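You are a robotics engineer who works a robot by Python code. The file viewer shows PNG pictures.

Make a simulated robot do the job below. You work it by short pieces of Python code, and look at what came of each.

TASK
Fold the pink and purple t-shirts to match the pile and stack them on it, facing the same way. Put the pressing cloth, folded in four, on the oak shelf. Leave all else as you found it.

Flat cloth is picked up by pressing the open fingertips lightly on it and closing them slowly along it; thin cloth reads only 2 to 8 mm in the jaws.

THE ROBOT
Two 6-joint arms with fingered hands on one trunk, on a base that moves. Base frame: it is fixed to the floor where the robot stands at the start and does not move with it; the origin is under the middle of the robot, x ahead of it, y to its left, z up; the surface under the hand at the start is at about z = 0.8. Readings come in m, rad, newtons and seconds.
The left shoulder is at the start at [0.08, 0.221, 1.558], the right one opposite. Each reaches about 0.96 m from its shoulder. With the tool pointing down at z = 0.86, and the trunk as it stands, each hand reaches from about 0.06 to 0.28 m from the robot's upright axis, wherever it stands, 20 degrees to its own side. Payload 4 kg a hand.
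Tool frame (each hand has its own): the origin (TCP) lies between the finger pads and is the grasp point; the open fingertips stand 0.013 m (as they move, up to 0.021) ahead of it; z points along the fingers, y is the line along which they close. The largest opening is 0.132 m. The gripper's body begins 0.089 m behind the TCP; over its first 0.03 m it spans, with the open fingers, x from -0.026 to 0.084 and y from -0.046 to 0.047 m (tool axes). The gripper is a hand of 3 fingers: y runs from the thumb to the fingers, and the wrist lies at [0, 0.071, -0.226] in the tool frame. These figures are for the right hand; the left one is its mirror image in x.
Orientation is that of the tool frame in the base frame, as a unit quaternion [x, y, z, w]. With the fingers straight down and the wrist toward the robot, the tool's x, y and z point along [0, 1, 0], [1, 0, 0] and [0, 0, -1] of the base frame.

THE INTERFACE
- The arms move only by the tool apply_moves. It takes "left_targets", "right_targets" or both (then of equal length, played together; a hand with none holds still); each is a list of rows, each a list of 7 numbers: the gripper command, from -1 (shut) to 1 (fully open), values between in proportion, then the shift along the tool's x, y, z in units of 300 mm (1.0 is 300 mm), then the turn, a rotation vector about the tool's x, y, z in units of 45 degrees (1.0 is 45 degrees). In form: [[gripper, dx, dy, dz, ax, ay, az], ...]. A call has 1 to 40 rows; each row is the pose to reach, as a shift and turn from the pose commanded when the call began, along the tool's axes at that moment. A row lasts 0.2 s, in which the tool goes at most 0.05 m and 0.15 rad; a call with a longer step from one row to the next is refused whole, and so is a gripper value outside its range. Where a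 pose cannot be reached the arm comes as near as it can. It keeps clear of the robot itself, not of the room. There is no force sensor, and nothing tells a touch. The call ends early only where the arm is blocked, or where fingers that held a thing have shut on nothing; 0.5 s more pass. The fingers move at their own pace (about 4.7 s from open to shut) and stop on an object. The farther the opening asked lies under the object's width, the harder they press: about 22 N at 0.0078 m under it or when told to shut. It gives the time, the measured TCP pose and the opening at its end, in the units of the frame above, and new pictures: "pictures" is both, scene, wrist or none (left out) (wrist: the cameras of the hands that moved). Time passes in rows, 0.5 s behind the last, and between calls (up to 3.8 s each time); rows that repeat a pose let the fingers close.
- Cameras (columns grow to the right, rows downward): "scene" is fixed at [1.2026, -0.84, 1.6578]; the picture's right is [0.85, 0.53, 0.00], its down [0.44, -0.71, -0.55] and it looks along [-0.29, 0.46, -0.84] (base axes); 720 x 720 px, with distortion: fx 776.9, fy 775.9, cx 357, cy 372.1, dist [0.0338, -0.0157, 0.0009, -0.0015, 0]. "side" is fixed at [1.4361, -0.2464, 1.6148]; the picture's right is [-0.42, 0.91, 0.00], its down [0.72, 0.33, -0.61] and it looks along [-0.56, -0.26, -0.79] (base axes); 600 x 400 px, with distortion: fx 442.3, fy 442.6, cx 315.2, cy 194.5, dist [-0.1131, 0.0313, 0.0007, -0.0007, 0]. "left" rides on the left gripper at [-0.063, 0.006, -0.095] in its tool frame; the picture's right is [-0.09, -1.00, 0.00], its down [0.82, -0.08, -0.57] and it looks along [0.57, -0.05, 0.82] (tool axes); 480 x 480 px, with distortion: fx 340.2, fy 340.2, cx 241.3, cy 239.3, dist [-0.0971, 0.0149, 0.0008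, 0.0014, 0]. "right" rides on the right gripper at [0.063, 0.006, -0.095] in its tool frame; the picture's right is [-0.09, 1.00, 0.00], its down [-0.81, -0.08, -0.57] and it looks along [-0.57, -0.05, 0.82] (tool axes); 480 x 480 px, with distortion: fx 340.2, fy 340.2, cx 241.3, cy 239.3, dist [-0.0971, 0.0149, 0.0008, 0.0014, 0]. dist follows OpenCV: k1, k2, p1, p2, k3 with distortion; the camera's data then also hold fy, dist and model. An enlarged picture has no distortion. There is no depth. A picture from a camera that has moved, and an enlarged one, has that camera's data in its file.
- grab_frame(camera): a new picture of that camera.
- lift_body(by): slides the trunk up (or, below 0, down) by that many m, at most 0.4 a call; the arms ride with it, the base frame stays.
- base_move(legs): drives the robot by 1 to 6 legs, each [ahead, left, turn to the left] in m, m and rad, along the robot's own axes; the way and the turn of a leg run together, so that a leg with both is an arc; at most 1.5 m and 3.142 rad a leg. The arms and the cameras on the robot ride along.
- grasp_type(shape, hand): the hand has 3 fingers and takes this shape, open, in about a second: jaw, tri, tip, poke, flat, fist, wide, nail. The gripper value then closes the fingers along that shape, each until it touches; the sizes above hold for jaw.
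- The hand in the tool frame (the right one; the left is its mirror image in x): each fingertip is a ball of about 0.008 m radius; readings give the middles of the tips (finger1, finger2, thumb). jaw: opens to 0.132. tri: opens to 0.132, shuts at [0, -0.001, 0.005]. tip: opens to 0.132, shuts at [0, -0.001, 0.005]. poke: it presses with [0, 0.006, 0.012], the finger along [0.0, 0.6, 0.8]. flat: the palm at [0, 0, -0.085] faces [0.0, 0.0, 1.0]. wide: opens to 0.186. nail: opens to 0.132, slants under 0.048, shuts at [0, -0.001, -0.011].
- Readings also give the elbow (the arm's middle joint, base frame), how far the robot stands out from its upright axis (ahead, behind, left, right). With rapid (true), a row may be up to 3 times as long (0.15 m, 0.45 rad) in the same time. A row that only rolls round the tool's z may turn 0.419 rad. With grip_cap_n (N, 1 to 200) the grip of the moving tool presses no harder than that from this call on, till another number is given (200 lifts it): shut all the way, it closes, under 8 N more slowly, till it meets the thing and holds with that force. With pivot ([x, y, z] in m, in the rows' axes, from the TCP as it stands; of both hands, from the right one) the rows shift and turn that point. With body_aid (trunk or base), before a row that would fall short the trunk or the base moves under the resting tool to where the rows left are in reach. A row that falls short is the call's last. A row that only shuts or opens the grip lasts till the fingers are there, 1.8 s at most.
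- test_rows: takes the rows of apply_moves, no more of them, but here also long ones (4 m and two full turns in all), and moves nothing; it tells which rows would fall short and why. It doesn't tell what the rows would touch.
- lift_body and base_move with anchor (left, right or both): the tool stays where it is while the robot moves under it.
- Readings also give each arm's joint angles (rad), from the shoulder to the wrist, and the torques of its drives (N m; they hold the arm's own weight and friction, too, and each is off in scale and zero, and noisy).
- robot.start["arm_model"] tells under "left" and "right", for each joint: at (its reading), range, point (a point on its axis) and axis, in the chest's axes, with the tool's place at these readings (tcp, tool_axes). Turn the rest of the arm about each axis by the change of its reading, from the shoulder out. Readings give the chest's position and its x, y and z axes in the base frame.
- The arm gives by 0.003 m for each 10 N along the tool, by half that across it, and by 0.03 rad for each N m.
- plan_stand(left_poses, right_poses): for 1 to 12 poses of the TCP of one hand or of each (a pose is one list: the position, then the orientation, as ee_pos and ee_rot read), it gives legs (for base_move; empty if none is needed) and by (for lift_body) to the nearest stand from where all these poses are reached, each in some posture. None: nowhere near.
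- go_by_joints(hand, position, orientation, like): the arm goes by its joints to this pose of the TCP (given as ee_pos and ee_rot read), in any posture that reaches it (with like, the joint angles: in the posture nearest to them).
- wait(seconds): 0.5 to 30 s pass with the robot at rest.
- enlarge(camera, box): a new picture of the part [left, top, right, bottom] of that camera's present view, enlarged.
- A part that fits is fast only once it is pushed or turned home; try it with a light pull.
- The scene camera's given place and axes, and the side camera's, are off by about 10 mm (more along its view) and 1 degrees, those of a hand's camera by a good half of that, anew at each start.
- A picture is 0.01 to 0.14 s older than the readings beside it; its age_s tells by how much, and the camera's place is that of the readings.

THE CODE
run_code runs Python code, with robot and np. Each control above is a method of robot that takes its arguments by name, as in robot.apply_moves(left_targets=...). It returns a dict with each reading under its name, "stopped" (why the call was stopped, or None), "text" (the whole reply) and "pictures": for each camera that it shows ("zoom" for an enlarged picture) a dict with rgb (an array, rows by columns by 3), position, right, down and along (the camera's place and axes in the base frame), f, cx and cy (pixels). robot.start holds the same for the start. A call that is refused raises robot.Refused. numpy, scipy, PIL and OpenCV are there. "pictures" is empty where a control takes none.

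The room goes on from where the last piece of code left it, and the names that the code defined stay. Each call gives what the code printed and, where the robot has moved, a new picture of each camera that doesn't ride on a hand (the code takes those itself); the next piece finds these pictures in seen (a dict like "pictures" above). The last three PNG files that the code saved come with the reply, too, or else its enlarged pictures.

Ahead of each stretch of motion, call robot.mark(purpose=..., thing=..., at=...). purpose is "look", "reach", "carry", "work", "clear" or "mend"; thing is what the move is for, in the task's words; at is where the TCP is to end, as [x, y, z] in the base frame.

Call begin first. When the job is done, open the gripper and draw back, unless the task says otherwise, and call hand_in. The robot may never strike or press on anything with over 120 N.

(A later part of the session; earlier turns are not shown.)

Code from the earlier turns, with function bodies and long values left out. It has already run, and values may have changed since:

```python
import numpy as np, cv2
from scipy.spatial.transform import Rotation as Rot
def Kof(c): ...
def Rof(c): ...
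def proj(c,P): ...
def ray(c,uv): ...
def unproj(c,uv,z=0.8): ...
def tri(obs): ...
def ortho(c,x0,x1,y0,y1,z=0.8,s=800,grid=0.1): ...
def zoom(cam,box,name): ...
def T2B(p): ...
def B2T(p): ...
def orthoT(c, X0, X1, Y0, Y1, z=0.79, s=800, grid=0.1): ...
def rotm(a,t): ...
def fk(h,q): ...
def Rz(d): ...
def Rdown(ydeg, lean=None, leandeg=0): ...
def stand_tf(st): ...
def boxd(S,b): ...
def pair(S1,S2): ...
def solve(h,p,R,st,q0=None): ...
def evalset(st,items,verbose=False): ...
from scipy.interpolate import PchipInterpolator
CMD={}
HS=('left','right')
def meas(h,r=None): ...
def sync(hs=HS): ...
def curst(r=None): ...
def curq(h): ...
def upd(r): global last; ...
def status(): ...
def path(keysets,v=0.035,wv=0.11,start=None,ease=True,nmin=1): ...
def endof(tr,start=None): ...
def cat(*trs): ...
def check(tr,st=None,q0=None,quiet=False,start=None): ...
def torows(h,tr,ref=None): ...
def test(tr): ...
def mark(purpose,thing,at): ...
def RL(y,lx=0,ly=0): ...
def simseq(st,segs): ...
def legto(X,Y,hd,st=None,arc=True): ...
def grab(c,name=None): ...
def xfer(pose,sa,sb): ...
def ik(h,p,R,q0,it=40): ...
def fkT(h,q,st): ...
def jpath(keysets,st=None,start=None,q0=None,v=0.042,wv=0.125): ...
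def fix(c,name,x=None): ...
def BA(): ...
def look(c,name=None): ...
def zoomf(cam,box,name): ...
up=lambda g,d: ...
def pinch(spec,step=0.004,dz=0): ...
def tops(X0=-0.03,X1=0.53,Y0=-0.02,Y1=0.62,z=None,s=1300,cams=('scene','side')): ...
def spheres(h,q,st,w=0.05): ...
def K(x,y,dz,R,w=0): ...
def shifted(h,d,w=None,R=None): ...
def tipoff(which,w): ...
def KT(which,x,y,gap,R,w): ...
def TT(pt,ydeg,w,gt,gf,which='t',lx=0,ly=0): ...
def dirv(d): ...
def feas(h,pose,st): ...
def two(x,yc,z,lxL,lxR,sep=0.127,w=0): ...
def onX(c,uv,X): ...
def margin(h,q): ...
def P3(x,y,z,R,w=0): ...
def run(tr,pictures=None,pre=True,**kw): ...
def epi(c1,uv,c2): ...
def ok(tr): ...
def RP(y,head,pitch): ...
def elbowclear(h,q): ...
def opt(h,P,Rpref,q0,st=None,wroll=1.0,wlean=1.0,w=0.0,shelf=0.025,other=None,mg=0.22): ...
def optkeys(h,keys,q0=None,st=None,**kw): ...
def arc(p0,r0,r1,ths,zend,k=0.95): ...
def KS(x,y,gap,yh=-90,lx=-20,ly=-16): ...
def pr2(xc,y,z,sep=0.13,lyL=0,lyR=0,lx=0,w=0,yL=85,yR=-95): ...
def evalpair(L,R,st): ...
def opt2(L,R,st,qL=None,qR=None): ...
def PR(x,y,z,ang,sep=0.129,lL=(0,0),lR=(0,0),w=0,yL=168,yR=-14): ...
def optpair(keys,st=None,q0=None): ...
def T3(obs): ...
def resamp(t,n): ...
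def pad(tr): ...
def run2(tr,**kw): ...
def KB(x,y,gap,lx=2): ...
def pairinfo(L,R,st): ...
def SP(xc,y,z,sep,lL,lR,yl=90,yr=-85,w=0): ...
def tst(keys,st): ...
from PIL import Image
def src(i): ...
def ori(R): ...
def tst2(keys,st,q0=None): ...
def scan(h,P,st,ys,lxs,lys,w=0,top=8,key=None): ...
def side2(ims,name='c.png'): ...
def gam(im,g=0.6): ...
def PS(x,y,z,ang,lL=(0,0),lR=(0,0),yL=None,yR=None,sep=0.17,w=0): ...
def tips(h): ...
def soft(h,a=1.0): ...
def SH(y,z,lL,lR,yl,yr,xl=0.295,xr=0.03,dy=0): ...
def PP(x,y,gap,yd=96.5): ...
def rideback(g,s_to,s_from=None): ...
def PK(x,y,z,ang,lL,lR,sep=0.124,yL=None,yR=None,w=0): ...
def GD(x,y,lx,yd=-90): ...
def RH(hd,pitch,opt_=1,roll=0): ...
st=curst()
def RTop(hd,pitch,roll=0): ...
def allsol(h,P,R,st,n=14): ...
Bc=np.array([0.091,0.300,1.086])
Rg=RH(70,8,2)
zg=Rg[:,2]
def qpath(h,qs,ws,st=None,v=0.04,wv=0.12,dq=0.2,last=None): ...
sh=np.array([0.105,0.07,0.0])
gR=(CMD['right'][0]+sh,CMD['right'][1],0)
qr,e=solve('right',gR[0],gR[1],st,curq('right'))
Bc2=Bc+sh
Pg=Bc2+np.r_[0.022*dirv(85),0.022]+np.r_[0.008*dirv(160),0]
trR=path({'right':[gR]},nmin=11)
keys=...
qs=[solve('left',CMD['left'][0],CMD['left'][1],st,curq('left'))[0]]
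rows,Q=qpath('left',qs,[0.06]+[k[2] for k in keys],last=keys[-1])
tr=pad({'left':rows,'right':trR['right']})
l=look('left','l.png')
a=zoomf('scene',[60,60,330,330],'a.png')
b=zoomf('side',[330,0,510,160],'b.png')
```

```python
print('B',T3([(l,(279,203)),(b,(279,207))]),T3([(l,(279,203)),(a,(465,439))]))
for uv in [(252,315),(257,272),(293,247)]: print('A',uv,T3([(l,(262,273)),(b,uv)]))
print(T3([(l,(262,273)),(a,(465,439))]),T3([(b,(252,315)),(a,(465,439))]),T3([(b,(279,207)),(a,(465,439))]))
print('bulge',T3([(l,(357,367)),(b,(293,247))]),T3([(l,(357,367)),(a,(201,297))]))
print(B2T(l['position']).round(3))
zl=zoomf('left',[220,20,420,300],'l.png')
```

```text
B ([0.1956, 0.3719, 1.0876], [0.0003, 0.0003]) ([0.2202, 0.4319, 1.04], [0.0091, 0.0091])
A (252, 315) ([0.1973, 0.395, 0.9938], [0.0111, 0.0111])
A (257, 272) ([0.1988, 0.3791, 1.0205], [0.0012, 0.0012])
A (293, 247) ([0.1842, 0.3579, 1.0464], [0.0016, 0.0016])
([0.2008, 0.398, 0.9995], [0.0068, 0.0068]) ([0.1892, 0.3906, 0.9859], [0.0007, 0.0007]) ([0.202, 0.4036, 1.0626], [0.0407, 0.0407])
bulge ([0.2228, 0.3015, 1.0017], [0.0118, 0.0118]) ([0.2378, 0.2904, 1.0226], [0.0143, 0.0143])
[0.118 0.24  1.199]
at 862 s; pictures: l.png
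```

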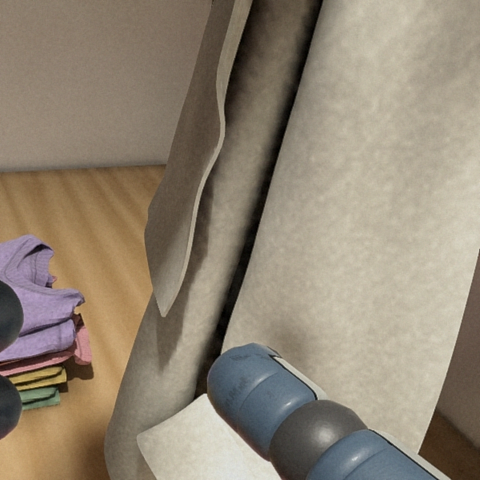

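```python
def TH_(pt,R,w): return (np.array(pt,float)-R@tipoff('t',w),R,w)
Rg=RH(72,6,2)
keys=[TH_((0.203,0.352,1.111),Rg,0.034),TH_((0.2095,0.378,1.110),Rg,0.03),TH_((0.197,0.392,1.110),Rg,0.03),TH_((0.183,0.402,1.110),Rg,0.028)]
tr=path({'left':keys},v=0.008)
if ok(tr):
    run(tr); print(tips('left')); l=look('left','l.png'); b=zoomf('side',[340,10,490,130],'b.png'); gam(Image.fromarray(b['rgb']),0.7).save('b.png')
```

```text
n 16 err 0.000(4,left) shelf 0.124(9,left) pair 0.036(0,) wall 0.387(9,left) table 0.277(11,left) lim 0.811(0,l4) dq 0.034(12,left)
[[0.1435 0.4191 1.1203]
 [0.143  0.4155 1.0961]
 [0.1855 0.4017 1.1092]]
at 866 s; pictures: scene, side, l.png, b.png
```

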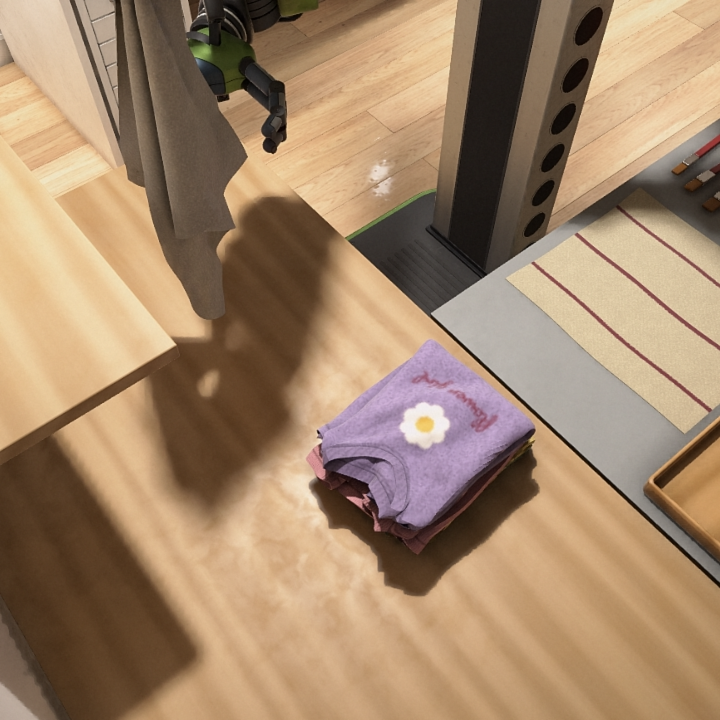

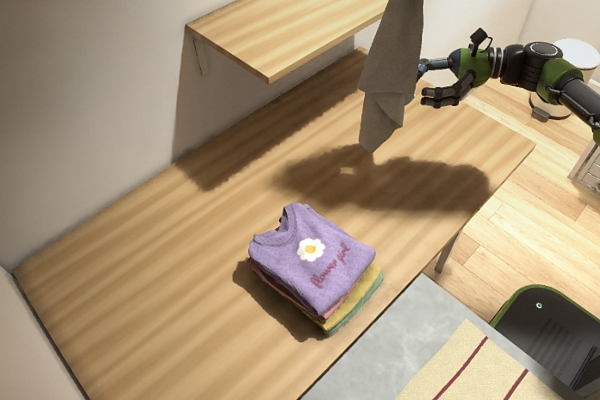

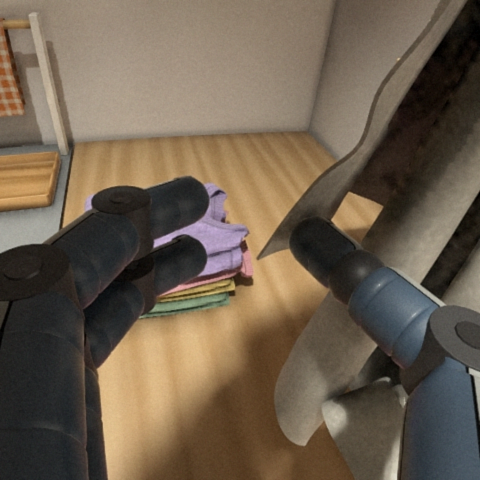

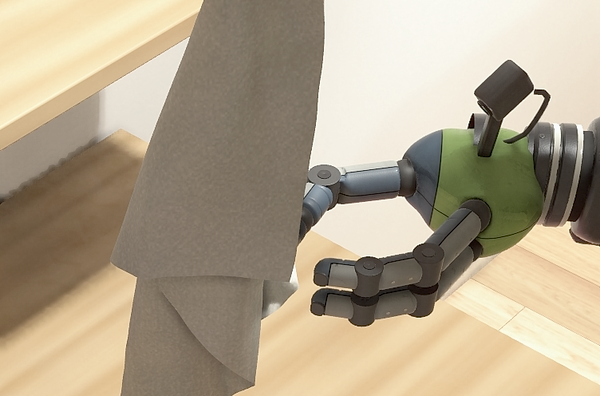

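```python
l=look('left'); a=zoomf('scene',[170,60,310,200],'a.png'); b=zoomf('side',[370,40,460,115],'b.png'); gam(Image.fromarray(b['rgb']),0.7).save('b.png'); gam(Image.fromarray(l['rgb']),0.7).save('l.png')
```

```text
at 869 s; pictures: a.png, b.png, l.png
```

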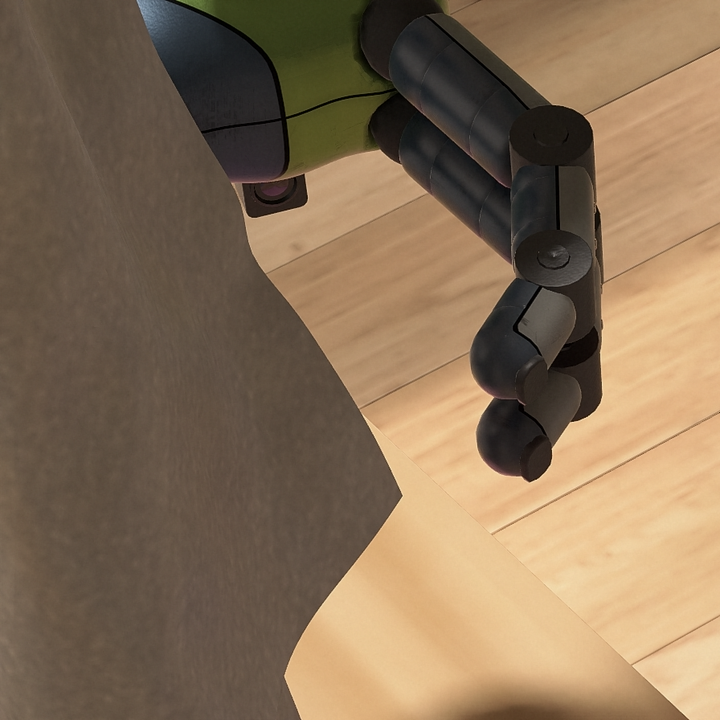

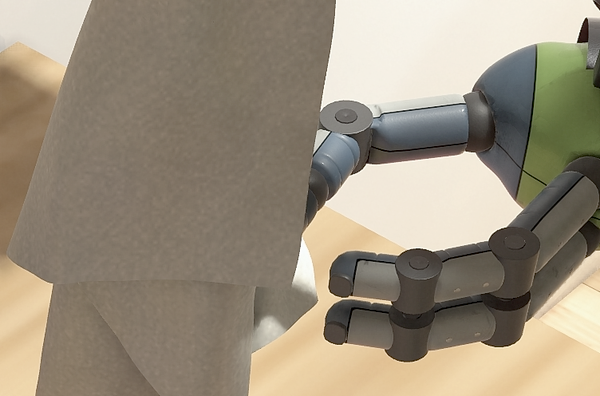

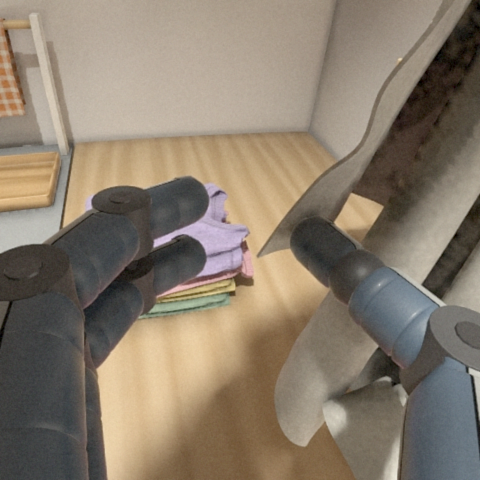

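```python
Bc,e=T3([(l,(257,257)),(b,(293,285)),(a,(402,494))]); print(Bc,e)
print('bottom',T3([(l,(352,193)),(a,(285,677))]),'fold',T3([(l,(383,205)),(b,(8,258))]))
p,R=meas('left'); print('tool',(R.T@(np.array(Bc)-p)).round(4),[(R.T@(t-p)).round(4).tolist() for t in tips('left')])
# edge points by epipolar match left<->side
def epi(c1,uv,c2,poly):
    o=c1['position']; v=ray(c1,np.array([uv]))[0]; best=None
    poly=np.array(poly,float); pts=np.vstack([np.linspace(poly[i],poly[i+1],60) for i in range(len(poly)-1)])
    for t in np.arange(0.04,0.5,0.0005):
        u=proj(c2,(o+v*t)[None])[0]; d=np.linalg.norm(pts-u,axis=1).min()
        if best is None or d<best[0]: best=(d,B2T(o+v*t))
    return best[1].round(4),round(best[0],1)
for uv in [(288,212),(310,184),(358,148),(381,90)]:
    P,d=epi(l,uv,b,[(293,285),(303,235),(312,160),(324,80),(335,0)]); print(uv,P,d,(R.T@(P-p)).round(4))
```

```text
[0.1684, 0.4113, 1.0947] [0.0007, 0.0006, 0.001]
bottom ([0.2231, 0.442, 1.0998], [0.0042, 0.0042]) fold ([0.2662, 0.4551, 1.0778], [0.0, 0.0])
tool [ 0.0136 -0.0034  0.0093] [[-0.0119, 0.0226, 0.0062], [0.0126, 0.022, 0.0052], [-0.0004, -0.0227, 0.004]]
(288, 212) [0.1727 0.4046 1.1216] 0.2 [-0.0126 -0.0096  0.0014]
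(310, 184) [0.1761 0.4013 1.1341] 0.6 [-0.0248 -0.0139 -0.002 ]
(358, 148) [0.1823 0.3931 1.1497] 0.7 [-0.0397 -0.0224 -0.0095]
(381, 90) [0.1831 0.3927 1.1649] 0.3 [-0.0548 -0.0233 -0.0112]
at 869 s; pictures: none, as the robot has not moved
```

```python
keys=[TH_((0.193,0.406,1.114),RH(60,6,2),0.028),TH_((0.206,0.415,1.119),RH(45,6,2),0.026)]
tr=path({'left':keys},v=0.006,wv=0.07)
if ok(tr):
    run(tr); l=look('left'); a=zoomf('scene',[150,70,290,210],'a.png'); b=zoomf('side',[365,40,455,115],'b.png'); gam(Image.fromarray(b['rgb']),0.7).save('b.png'); gam(Image.fromarray(l['rgb']),0.7).save('l.png')
```

```text
n 9 err 0.000(8,left) shelf 0.145(8,left) pair 0.085(0,) wall 0.388(0,right) table 0.278(0,left) lim 0.962(0,l4) dq 0.107(6,left)
at 872 s; pictures: scene, side, a.png, b.png, l.png
```

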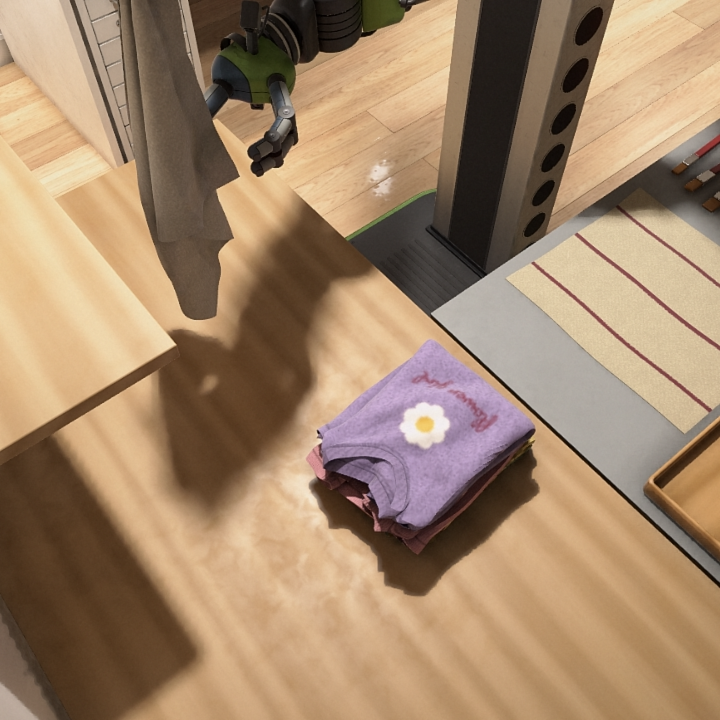

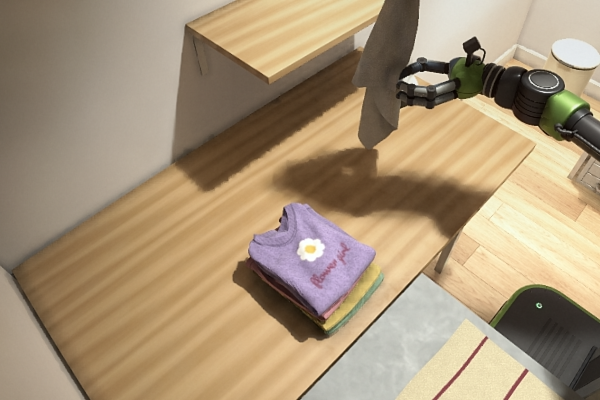

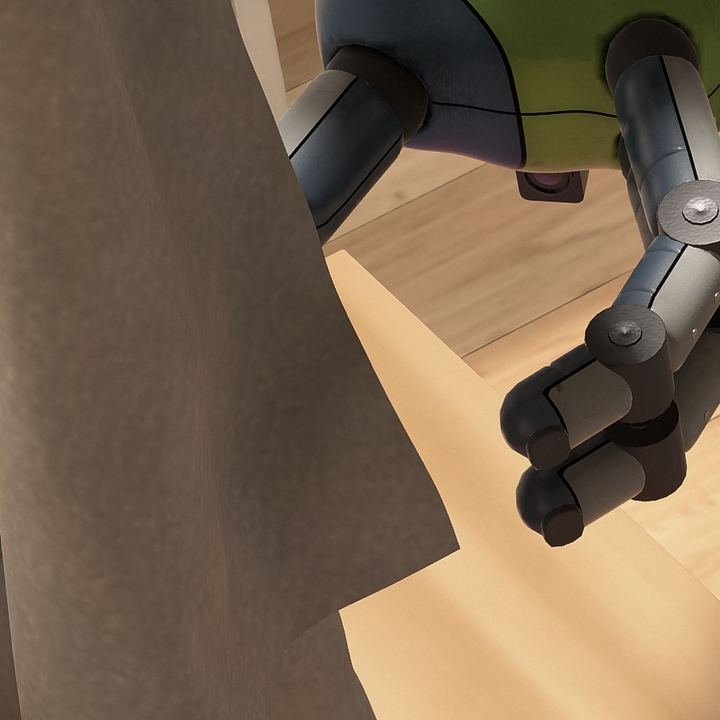

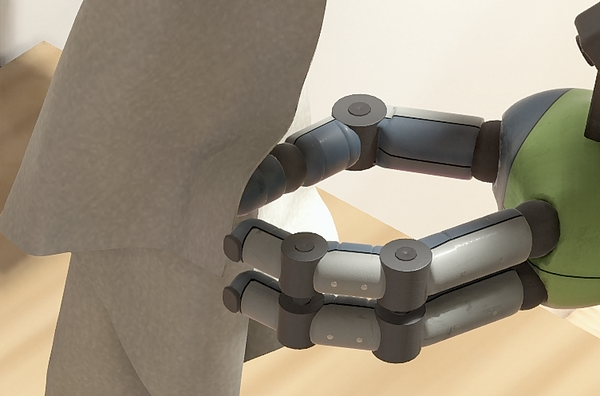

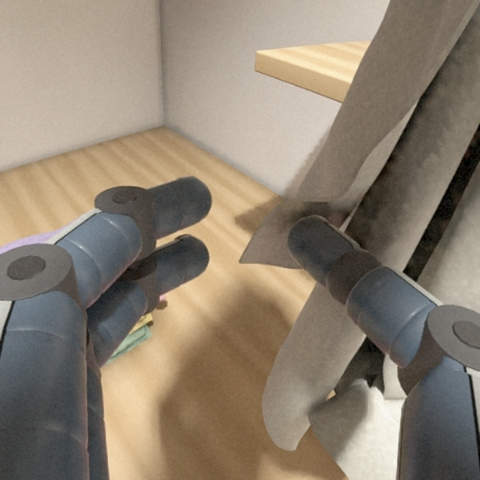

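```python
Rg=RH(78,6,2)
keys=[TH_((0.204,0.396,1.114),RH(62,6,2),0.028),TH_((0.211,0.366,1.111),Rg,0.03)]
tr=path({'left':keys},v=0.01,wv=0.1)
if ok(tr):
    mark('mend','pressing cloth, corner of the short edge',(0.19,0.395,1.11)); run(tr); l=look('left'); b=zoomf('side',[365,30,470,115],'b.png'); gam(Image.fromarray(b['rgb']),0.7).save('b.png'); gam(Image.fromarray(l['rgb']),0.7).save('l.png')
```

```text
n 9 err 0.000(3,left) shelf 0.118(8,left) pair 0.048(8,) wall 0.381(8,left) table 0.278(8,left) lim 0.797(8,l4) dq 0.147(2,left)
at 875 s; pictures: scene, side, b.png, l.png
```

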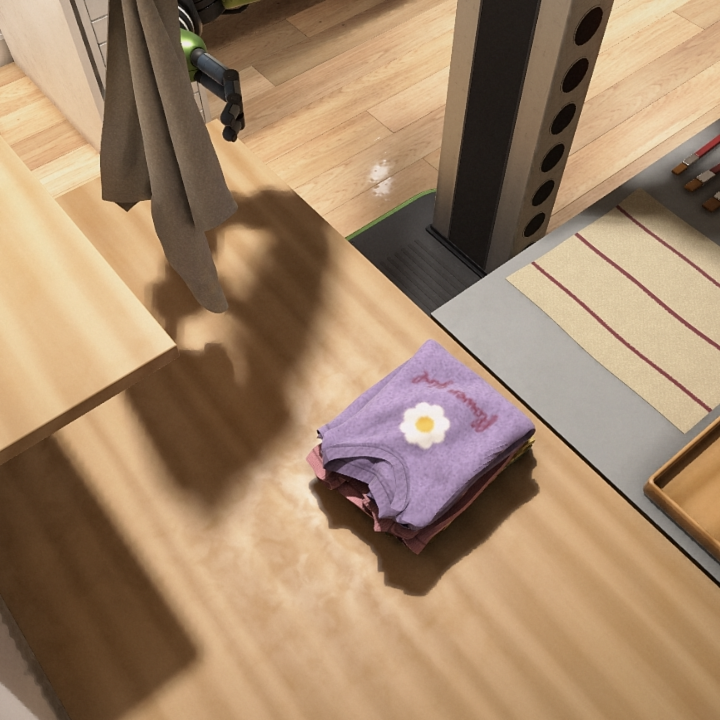

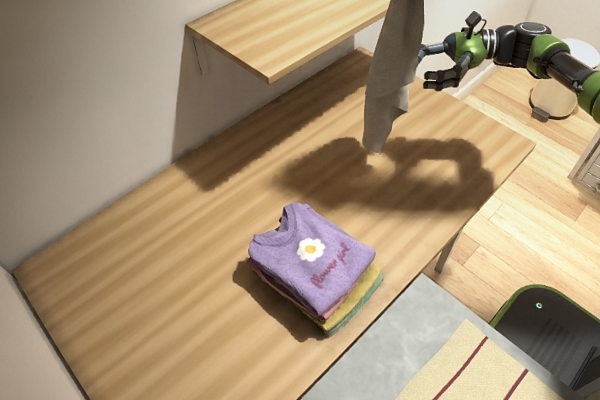

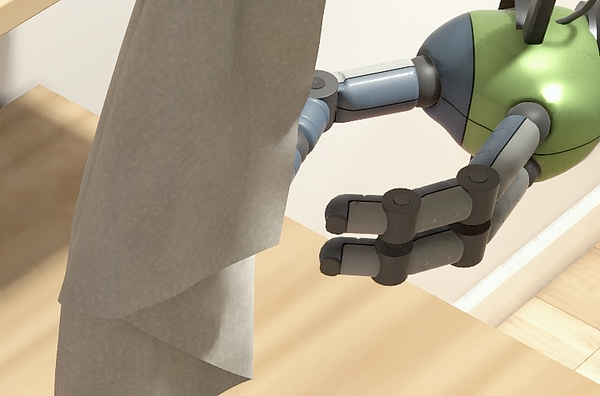

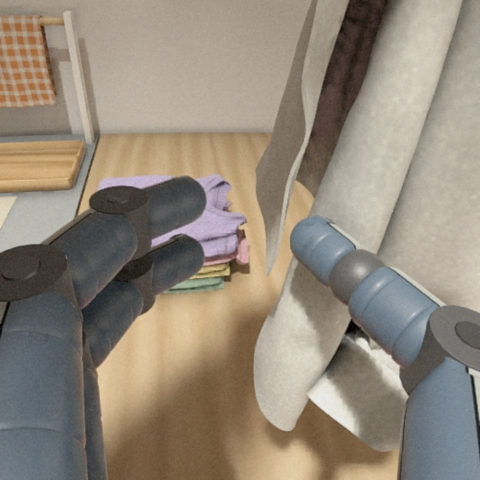

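```python
l=look('left'); b=zoomf('side',[365,30,470,115],'b.png'); gam(Image.fromarray(b['rgb']),0.7).save('b.png'); gam(Image.fromarray(l['rgb']),0.7).save('l.png'); a=zoomf('scene',[90,60,290,260],'a.png')
```

```text
at 876 s; pictures: b.png, l.png, a.png
```

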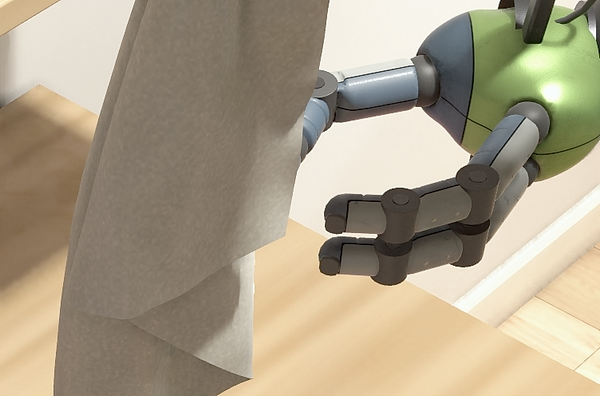

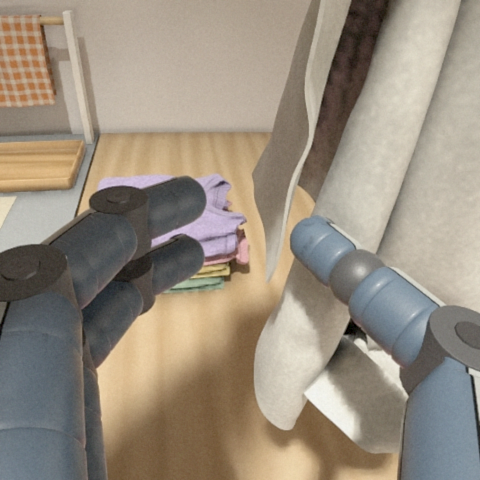

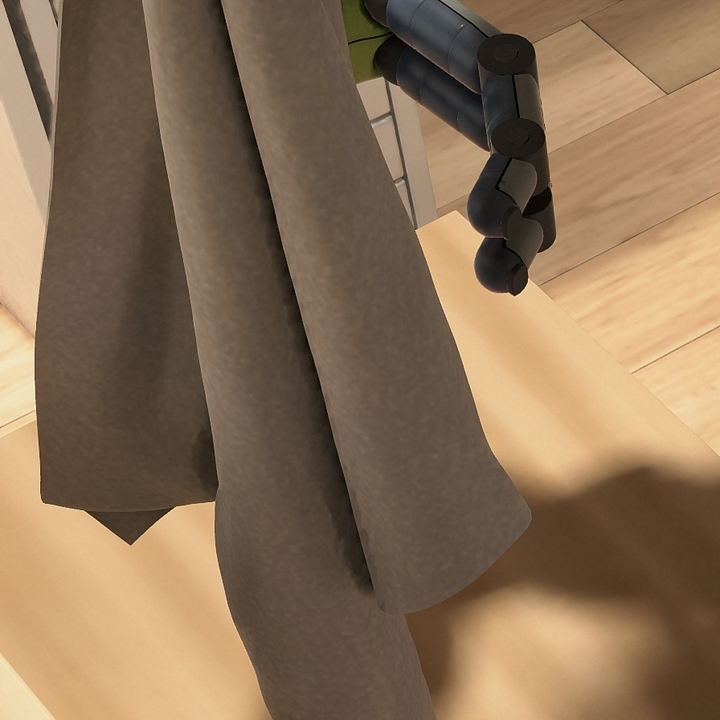

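```python
Bc,e=T3([(l,(270,282)),(b,(283,236))]); print(Bc,e); p,R=meas('left'); print((R.T@(np.array(Bc)-p)).round(4),tips('left')[2])
for uv in [(285,225),(300,178),(313,120)]:
    P,d=epi(l,uv,b,[(283,236),(293,190),(305,115),(318,70),(329,0)]); print(uv,P,d,(R.T@(P-p)).round(4))
for uv in [(260,220),(253,175),(303,188)]:
    P,d=epi(l,uv,b,[(283,236),(240,258),(180,293),(130,318),(90,315)]); print('bottom',uv,P,d,(R.T@(P-p)).round(4))
```

```text
[0.1981, 0.3676, 1.0875] [0.0008, 0.0008]
[ 0.0226 -0.0092  0.0056] [0.2116 0.3657 1.1102]
(285, 225) [0.1988 0.3658 1.1183] 0.4 [-0.0078 -0.0102  0.0008]
(300, 178) [0.1999 0.365  1.1369] 0.6 [-0.0263 -0.0115 -0.0016]
(313, 120) [0.1998 0.365  1.1548] 0.3 [-0.0441 -0.0114 -0.0035]
bottom (260, 220) [0.2058 0.4115 1.0842] 0.2 [ 0.0214 -0.0075  0.0502]
bottom (253, 175) [0.2116 0.454  1.0846] 0.2 [ 0.0166 -0.0043  0.0927]
bottom (303, 188) [0.244  0.4506 1.0767] 24.9 [ 0.0241 -0.0367  0.097 ]
at 876 s; pictures: none, as the robot has not moved
```

```python
g=TH_((0.2185,0.392,1.109),RH(80,6,2),0.028)
tr=path({'left':[g]},v=0.009)
if ok(tr):
    mark('reach','pressing cloth, corner of the short edge',tuple(g[0])); run(tr); l=look('left'); b=zoomf('side',[365,30,470,115],'b.png'); gam(Image.fromarray(b['rgb']),0.7).save('b.png'); gam(Image.fromarray(l['rgb']),0.7).save('l.png')
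```

```text
n 5 err 0.000(2,left) shelf 0.109(4,left) pair 0.048(0,) wall 0.372(4,left) table 0.276(4,left) lim 0.799(0,l4) dq 0.030(0,left)
at 878 s; pictures: scene, side, b.png, l.png
```

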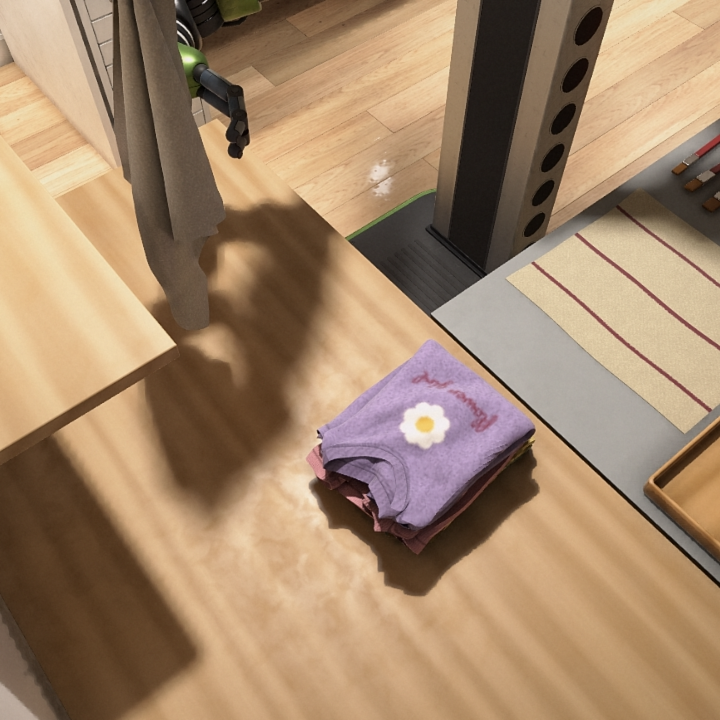

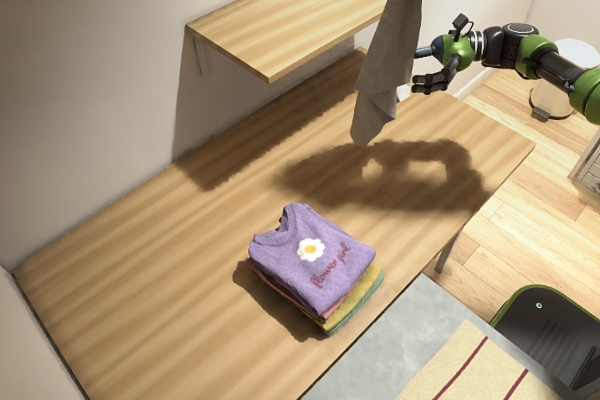

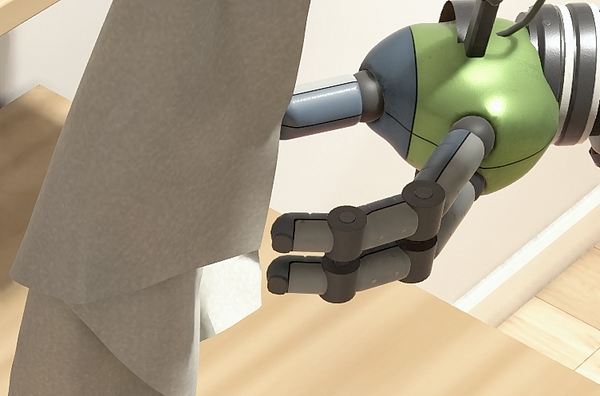

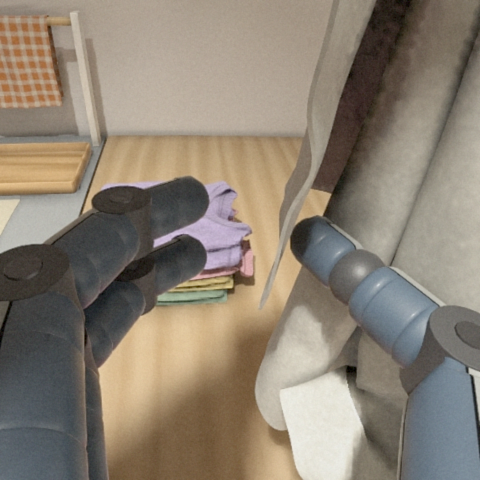

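```python
l=look('left'); b=zoomf('side',[365,30,470,115],'b.png'); gam(Image.fromarray(b['rgb']),0.7).save('b.png'); gam(Image.fromarray(l['rgb']),0.7).save('l.png')
```

```text
at 879 s; pictures: b.png, l.png
```

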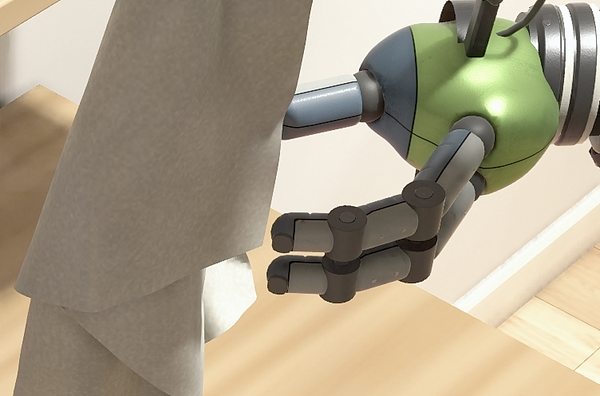

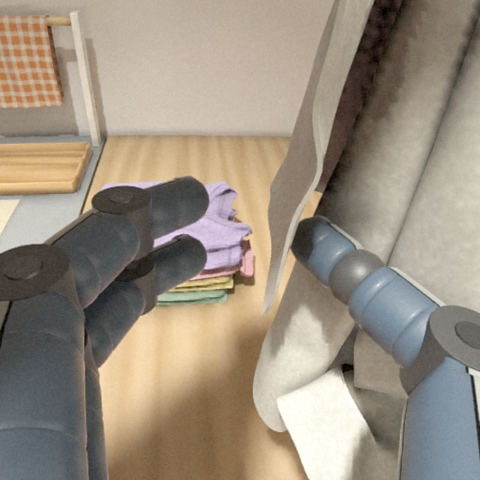

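```python
Bc,e=T3([(l,(266,316)),(b,(261,246))]); print(Bc,e); p,R=meas('left'); print((R.T@(np.array(Bc)-p)).round(4),tips('left')[2])
for uv in [(283,265),(305,205),(322,170)]:
    P,d=epi(l,uv,b,[(261,246),(270,205),(281,150),(283,120),(295,85),(310,0)]); print(uv,P,d,(R.T@(P-p)).round(4))
```

```text
[0.202, 0.3777, 1.0854] [0.0007, 0.0007]
[ 0.025  -0.0067 -0.01  ] [0.2208 0.3914 1.1087]
(283, 265) [0.2029 0.3746 1.1154] 0.5 [-0.0045 -0.0081 -0.0161]
(305, 205) [0.2044 0.3735 1.1381] 0.0 [-0.027  -0.0097 -0.0193]
(322, 170) [0.2055 0.3718 1.1492] 0.1 [-0.0379 -0.0111 -0.022 ]
at 879 s; pictures: none, as the robot has not moved
```

```python
p,R,w=CMD['left']; p1=p+R[:,2]*0.005+R[:,0]*0.001
t1=path({'left':[(p1,R,w)]},nmin=2,ease=False); t2=path({'left':[(p1-R[:,1]*0.006,R,0)]},start=endof(t1),nmin=7,ease=False)
run(cat(t1,t2),grip_cap_n=20); status(); l=look('left'); gam(Image.fromarray(l['rgb']),0.7).save('l.png'); b=zoomf('side',[365,30,470,115],'b.png')
```

```text
left pos [0.2039 0.3951 1.1075] err [ 1.  -0.6 -0.4] rot err 0.2 w 0.0059 q [-0.48  0.36  0.99  1.57  1.17  0.27]
right pos [0.2207 0.3899 1.3442] err [ 0.7 -0.1 -0.8] rot err 0.1 w 0.0042 q [-0.67  0.42  1.81  0.12 -0.67  2.67]
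stand [-0.423  0.199 -0.122  1.582] t 882.5
at 883 s; pictures: scene, side, l.png, b.png
```

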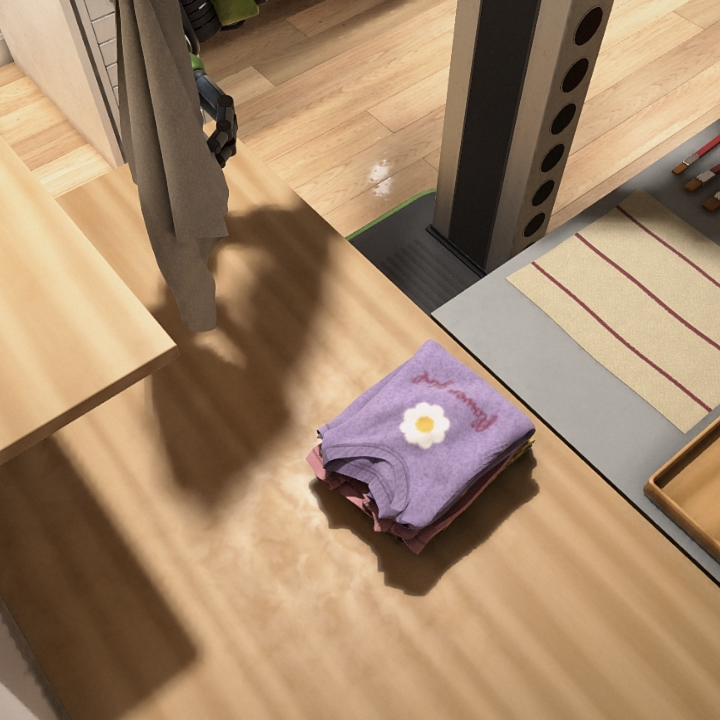

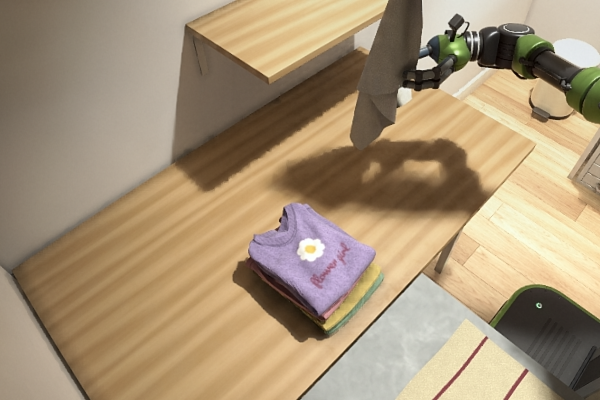

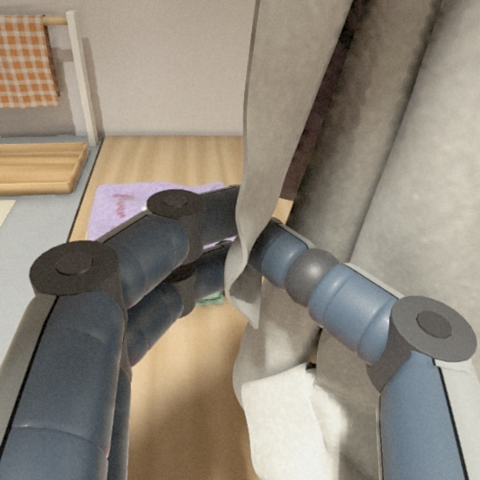

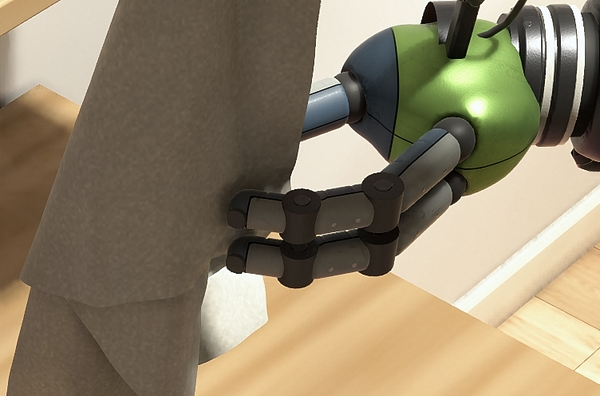

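```python
def qpath2(QS,st=None,v=0.035,wv=0.11,dq=0.18,ws=None,lastk=None):
    st=st or curst(); Q={h:np.array(QS[h]) for h in QS}; n=len(next(iter(Q.values())))
    T=np.r_[0,np.cumsum([max(0.05,max(np.linalg.norm(Q[h][i]-Q[h][i-1]) for h in Q)) for i in range(1,n)])]; sp={h:PchipInterpolator(T,Q[h]) for h in Q}
    tt=np.linspace(0,T[-1],150); F={h:[fkT(h,q,st) for q in sp[h](tt)] for h in Q}
    c=np.r_[0,np.cumsum([max(max(np.linalg.norm(F[h][i][0]-F[h][i-1][0])/v,Rot.from_matrix(F[h][i][1]@F[h][i-1][1].T).magnitude()/wv,np.abs(sp[h](tt[i])-sp[h](tt[i-1])).max()/dq) for h in Q)+1e-6 for i in range(1,150)])]
    N=int(np.ceil(c[-1]+2)); u=np.arange(1,N+1)/N; a=min(0.45,2.0/N); s=np.where(u<a,u*u/(2*a),np.where(u>1-a,1-a-(1-u)**2/(2*a),u-a/2))/(1-a)
    t=np.interp(s*c[-1],c,tt); out={h:[(*fkT(h,sp[h](x),st),0 if ws is None else float(np.interp(x,T,ws[h]))) for x in t] for h in Q}
    return out,{h:sp[h](t) for h in Q}
st=curst()
KL=[P3(0.175,0.41,1.115,RH(55,6,2)),P3(0.155,0.435,1.13,RH(30,8,2)),P3(0.155,0.455,1.155,RH(8,16,2,-10)),P3(0.165,0.455,1.205,RH(-5,30,2,-40)),P3(0.16,0.43,1.24,RL(20,-54,6))]
KR=[P3(0.217,0.383,1.338,CMD['right'][1]),P3(0.21,0.365,1.335,CMD['right'][1]),P3(0.20,0.32,1.32,RL(-118,-48,-28)),P3(0.18,0.26,1.29,RL(-124,-44,-27)),P3(0.16,0.20,1.24,RL(-130,-38,-26))]
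print([ori(k[1]) for k in KL])
QS={h:[solve(h,CMD[h][0],CMD[h][1],st,curq(h))[0]] for h in HS}
for k in KL:
    sol=[s for s in allsol('left',k[0],k[1],st,20) if s[3]>-0.3]; print('L',[s.round(2).tolist() for s in sol],[int(1000*elbowclear('left',s)) for s in sol])
for k in KR:
    g,q,d=opt('right',k[0],k[1],QS['right'][-1],st); QS['right'].append(q); print('R',q.round(2),ori(g[1]),round(d))
```

```text
[(145, -80, -83), (120, -81, -74), (101, -74, -26), (108, -60, 9), (34, -54, 9)]
L [[-0.43, -0.03, 1.51, 1.59, 0.69, 0.11]] [111]
L [[-0.13, -0.28, 1.82, 0.54, -0.09, 1.12]] [101]
L [[0.26, -0.27, 1.94, 1.34, -0.83, 0.54]] [76]
L [[0.35, -0.16, 2.05, 1.32, -1.0, 1.25]] [94]
L [] []
R [-0.64  0.38  1.83  0.15 -0.66  2.65] (-115, -50, -29) 0
R [-0.62  0.34  1.89  0.18 -0.68  2.63] (-115, -50, -29) 0
R [-0.49  0.23  1.97  0.61 -0.71  2.21] (-102, -52, -36) 0
R [-0.38  0.11  2.07  0.67 -0.75  2.28] (-112, -47, -33) 0
R [-0.25  0.    2.1   0.78 -0.8   2.29] (-124, -41, -30) 0
at 883 s; pictures: none, as the robot has not moved
```

```python
KL=[P3(0.175,0.41,1.115,RH(55,6,2)),P3(0.155,0.435,1.13,RH(30,6,2,4)),P3(0.155,0.455,1.15,RH(10,12,2,15)),P3(0.17,0.455,1.19,RH(0,22,2,42)),P3(0.17,0.43,1.215,RH(-3,32,2,72))]
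KR=[P3(0.217,0.383,1.338,CMD['right'][1]),P3(0.21,0.365,1.335,CMD['right'][1]),P3(0.20,0.32,1.315,RL(-124,-48,-28)),P3(0.185,0.26,1.275,RL(-132,-42,-27)),P3(0.17,0.20,1.215,RL(-138,-34,-26))]
print([ori(k[1]) for k in KL])
QS={h:[solve(h,CMD[h][0],CMD[h][1],st,curq(h))[0]] for h in HS}
for k in KL:
    sol=[s for s in allsol('left',k[0],k[1],st,20) if s[3]>-0.8]; print('L',[s.round(2).tolist() for s in sol],[int(1000*elbowclear('left',s)) for s in sol]); QS['left'].append(sol[0] if sol else None)
for k in KR:
    g,q,d=opt('right',k[0],k[1],QS['right'][-1],st); QS['right'].append(q); print('R',q.round(2),ori(g[1]),round(d))
```

```text
[(145, -80, -83), (120, -83, -78), (97, -78, -39), (71, -68, 0), (29, -58, 5)]
L [[-0.43, -0.03, 1.51, 1.59, 0.69, 0.11]] [111]
L [[-0.13, -0.28, 1.81, 0.47, -0.09, 1.11]] [101]
L [[0.23, -0.27, 1.96, 1.02, -0.88, 0.4]] [78]
L [[0.26, -0.08, 2.09, 0.65, -1.5, 0.39]] [114]
L [[0.11, 0.08, 2.15, 0.27, -1.92, 0.18]] [151]
R [-0.64  0.38  1.83  0.15 -0.66  2.65] (-115, -50, -29) 0
R [-0.62  0.34  1.89  0.18 -0.68  2.63] (-115, -50, -29) 0
R [-0.5   0.22  1.96  0.53 -0.64  2.35] (-109, -52, -36) 0
R [-0.39  0.11  2.03  0.58 -0.68  2.46] (-124, -45, -33) 0
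R [-0.25  0.02  2.03  0.69 -0.75  2.48] (-136, -36, -29) 0
at 883 s; pictures: none, as the robot has not moved
```

```python
q5=[s for s in allsol('left',(0.175,0.43,1.21),RH(-1,28,2,72),st,20) if s[3]>-0.8][0]
qm=np.array([-0.12,-0.27,1.80,1.32,-0.10,0.22]); print(fkT('left',qm,st)[0].round(3),q5.round(2))
QL=[QS['left'][0],QS['left'][1],qm,QS['left'][3],QS['left'][4],q5]
g,q,d=opt('right',(0.175,0.20,1.21),RL(-138,-34,-26),QS['right'][-1],st); QR=QS['right'][:-1]+[q]
tr,Q=qpath2({'left':QL,'right':QR},v=0.028,wv=0.10)
print([round(float(np.linalg.norm(x[0]-y[0])),3) for x,y in zip(tr['left'],tr['right'])]); print([g[0].round(3).tolist() for g in tr['left'][::3]]); print(ok(tr))
```

```text
[0.164 0.429 1.148] [ 0.1   0.04  2.15  0.25 -1.79  0.19]
[0.239, 0.242, 0.241, 0.236, 0.231, 0.226, 0.223, 0.22, 0.218, 0.211, 0.196, 0.191, 0.199, 0.211, 0.217, 0.217, 0.212, 0.205, 0.2, 0.2, 0.207, 0.22, 0.226, 0.229, 0.229, 0.229, 0.23, 0.23]
[[0.2, 0.397, 1.106], [0.18, 0.411, 1.108], [0.17, 0.413, 1.121], [0.161, 0.429, 1.14], [0.169, 0.454, 1.162], [0.153, 0.45, 1.149], [0.162, 0.44, 1.17], [0.17, 0.459, 1.192], [0.173, 0.447, 1.202], [0.175, 0.43, 1.21]]
n 28 err 0.000(10,right) shelf 0.111(0,left) pair 0.063(0,) wall 0.374(0,left) table 0.270(1,left) lim 0.212(27,l4) dq 0.177(12,left)
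True
at 887 s; pictures: scene, side
```

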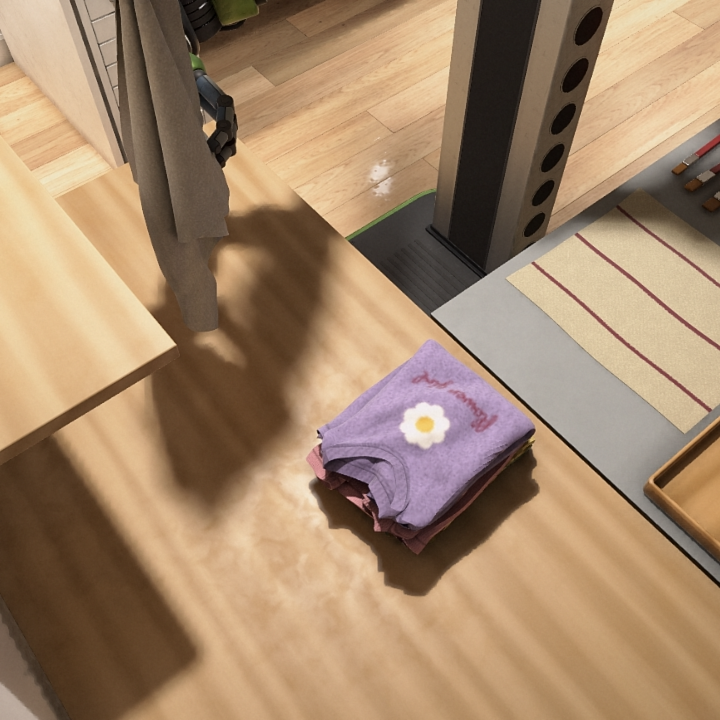

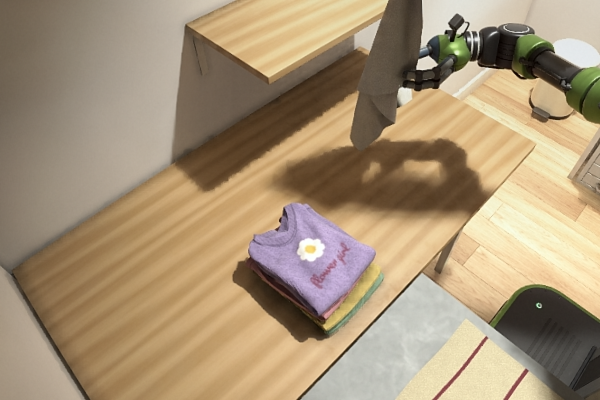

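```python
for i in range(6): g=tr['right'][i]; tr['right'][i]=(g[0]-np.array([0,0,[0.003,0.006,0.006,0.004,0.002,0.001][i]]),g[1],0)
if ok(tr):
    mark('work','pressing cloth, open it out',tuple(tr['right'][-1][0])); run2(tr); status()
    l=look('left'); r=look('right'); side2([Image.fromarray(x['rgb']) for x in (l,r)])
```

```text
n 28 err 0.000(10,right) shelf 0.111(0,left) pair 0.063(0,) wall 0.374(0,left) table 0.270(1,left) lim 0.212(27,l4) dq 0.177(12,left)
left pos [0.1759 0.4293 1.2091] err [ 0.9 -0.7 -0.9] rot err 0.3 w 0.0042 q [ 0.11  0.04  2.15  0.26 -1.8   0.19]
right pos [0.176  0.1998 1.2098] err [ 1.  -0.2 -0.2] rot err 0.1 w 0.0042 q [-0.27  0.04  2.    0.69 -0.73  2.47]
stand [-0.423  0.199 -0.122  1.582] t 897.2
at 897 s; pictures: scene, side, c.png
```

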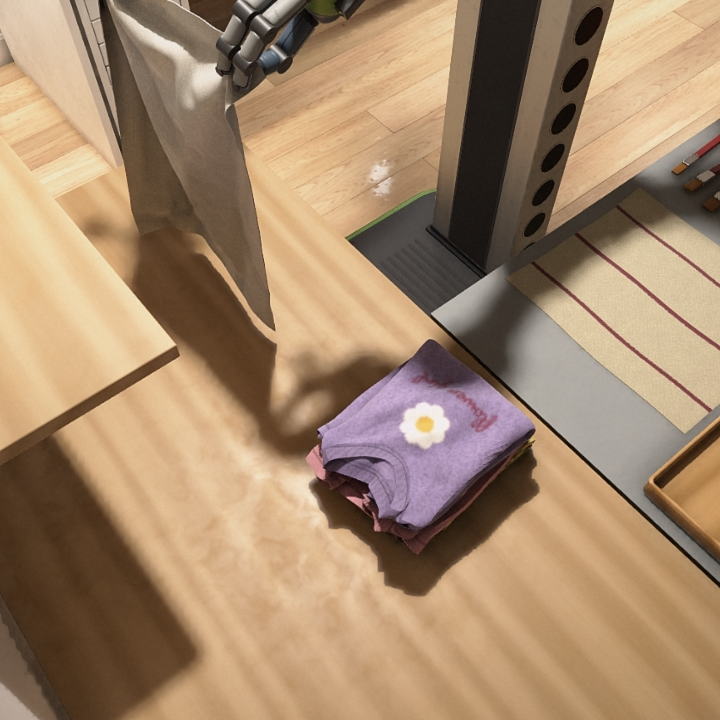

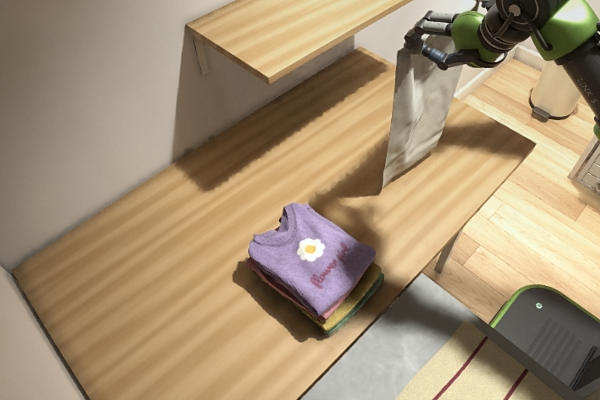

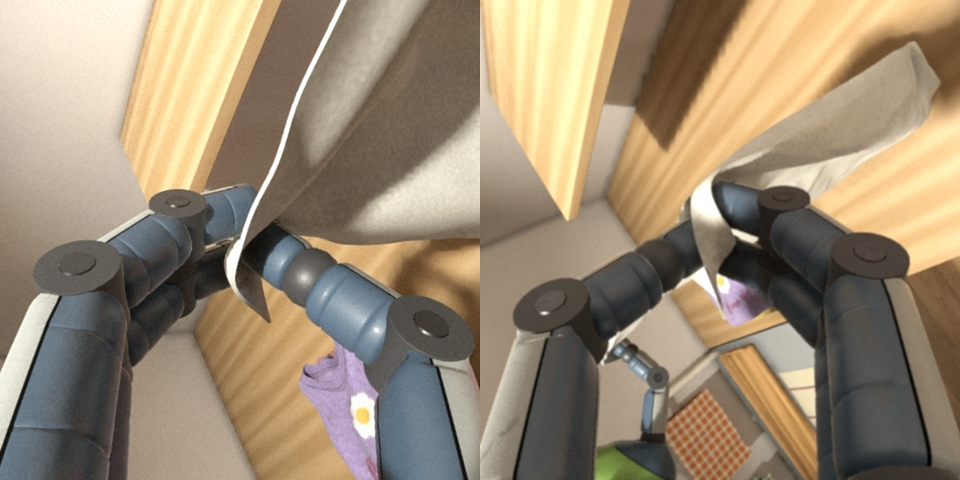

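```python
a=zoomf('scene',[30,0,390,360],'a.png'); b=zoomf('side',[300,0,560,210],'b.png'); r=look('right','r.png')
```

```text
at 902 s; pictures: a.png, b.png, r.png
```

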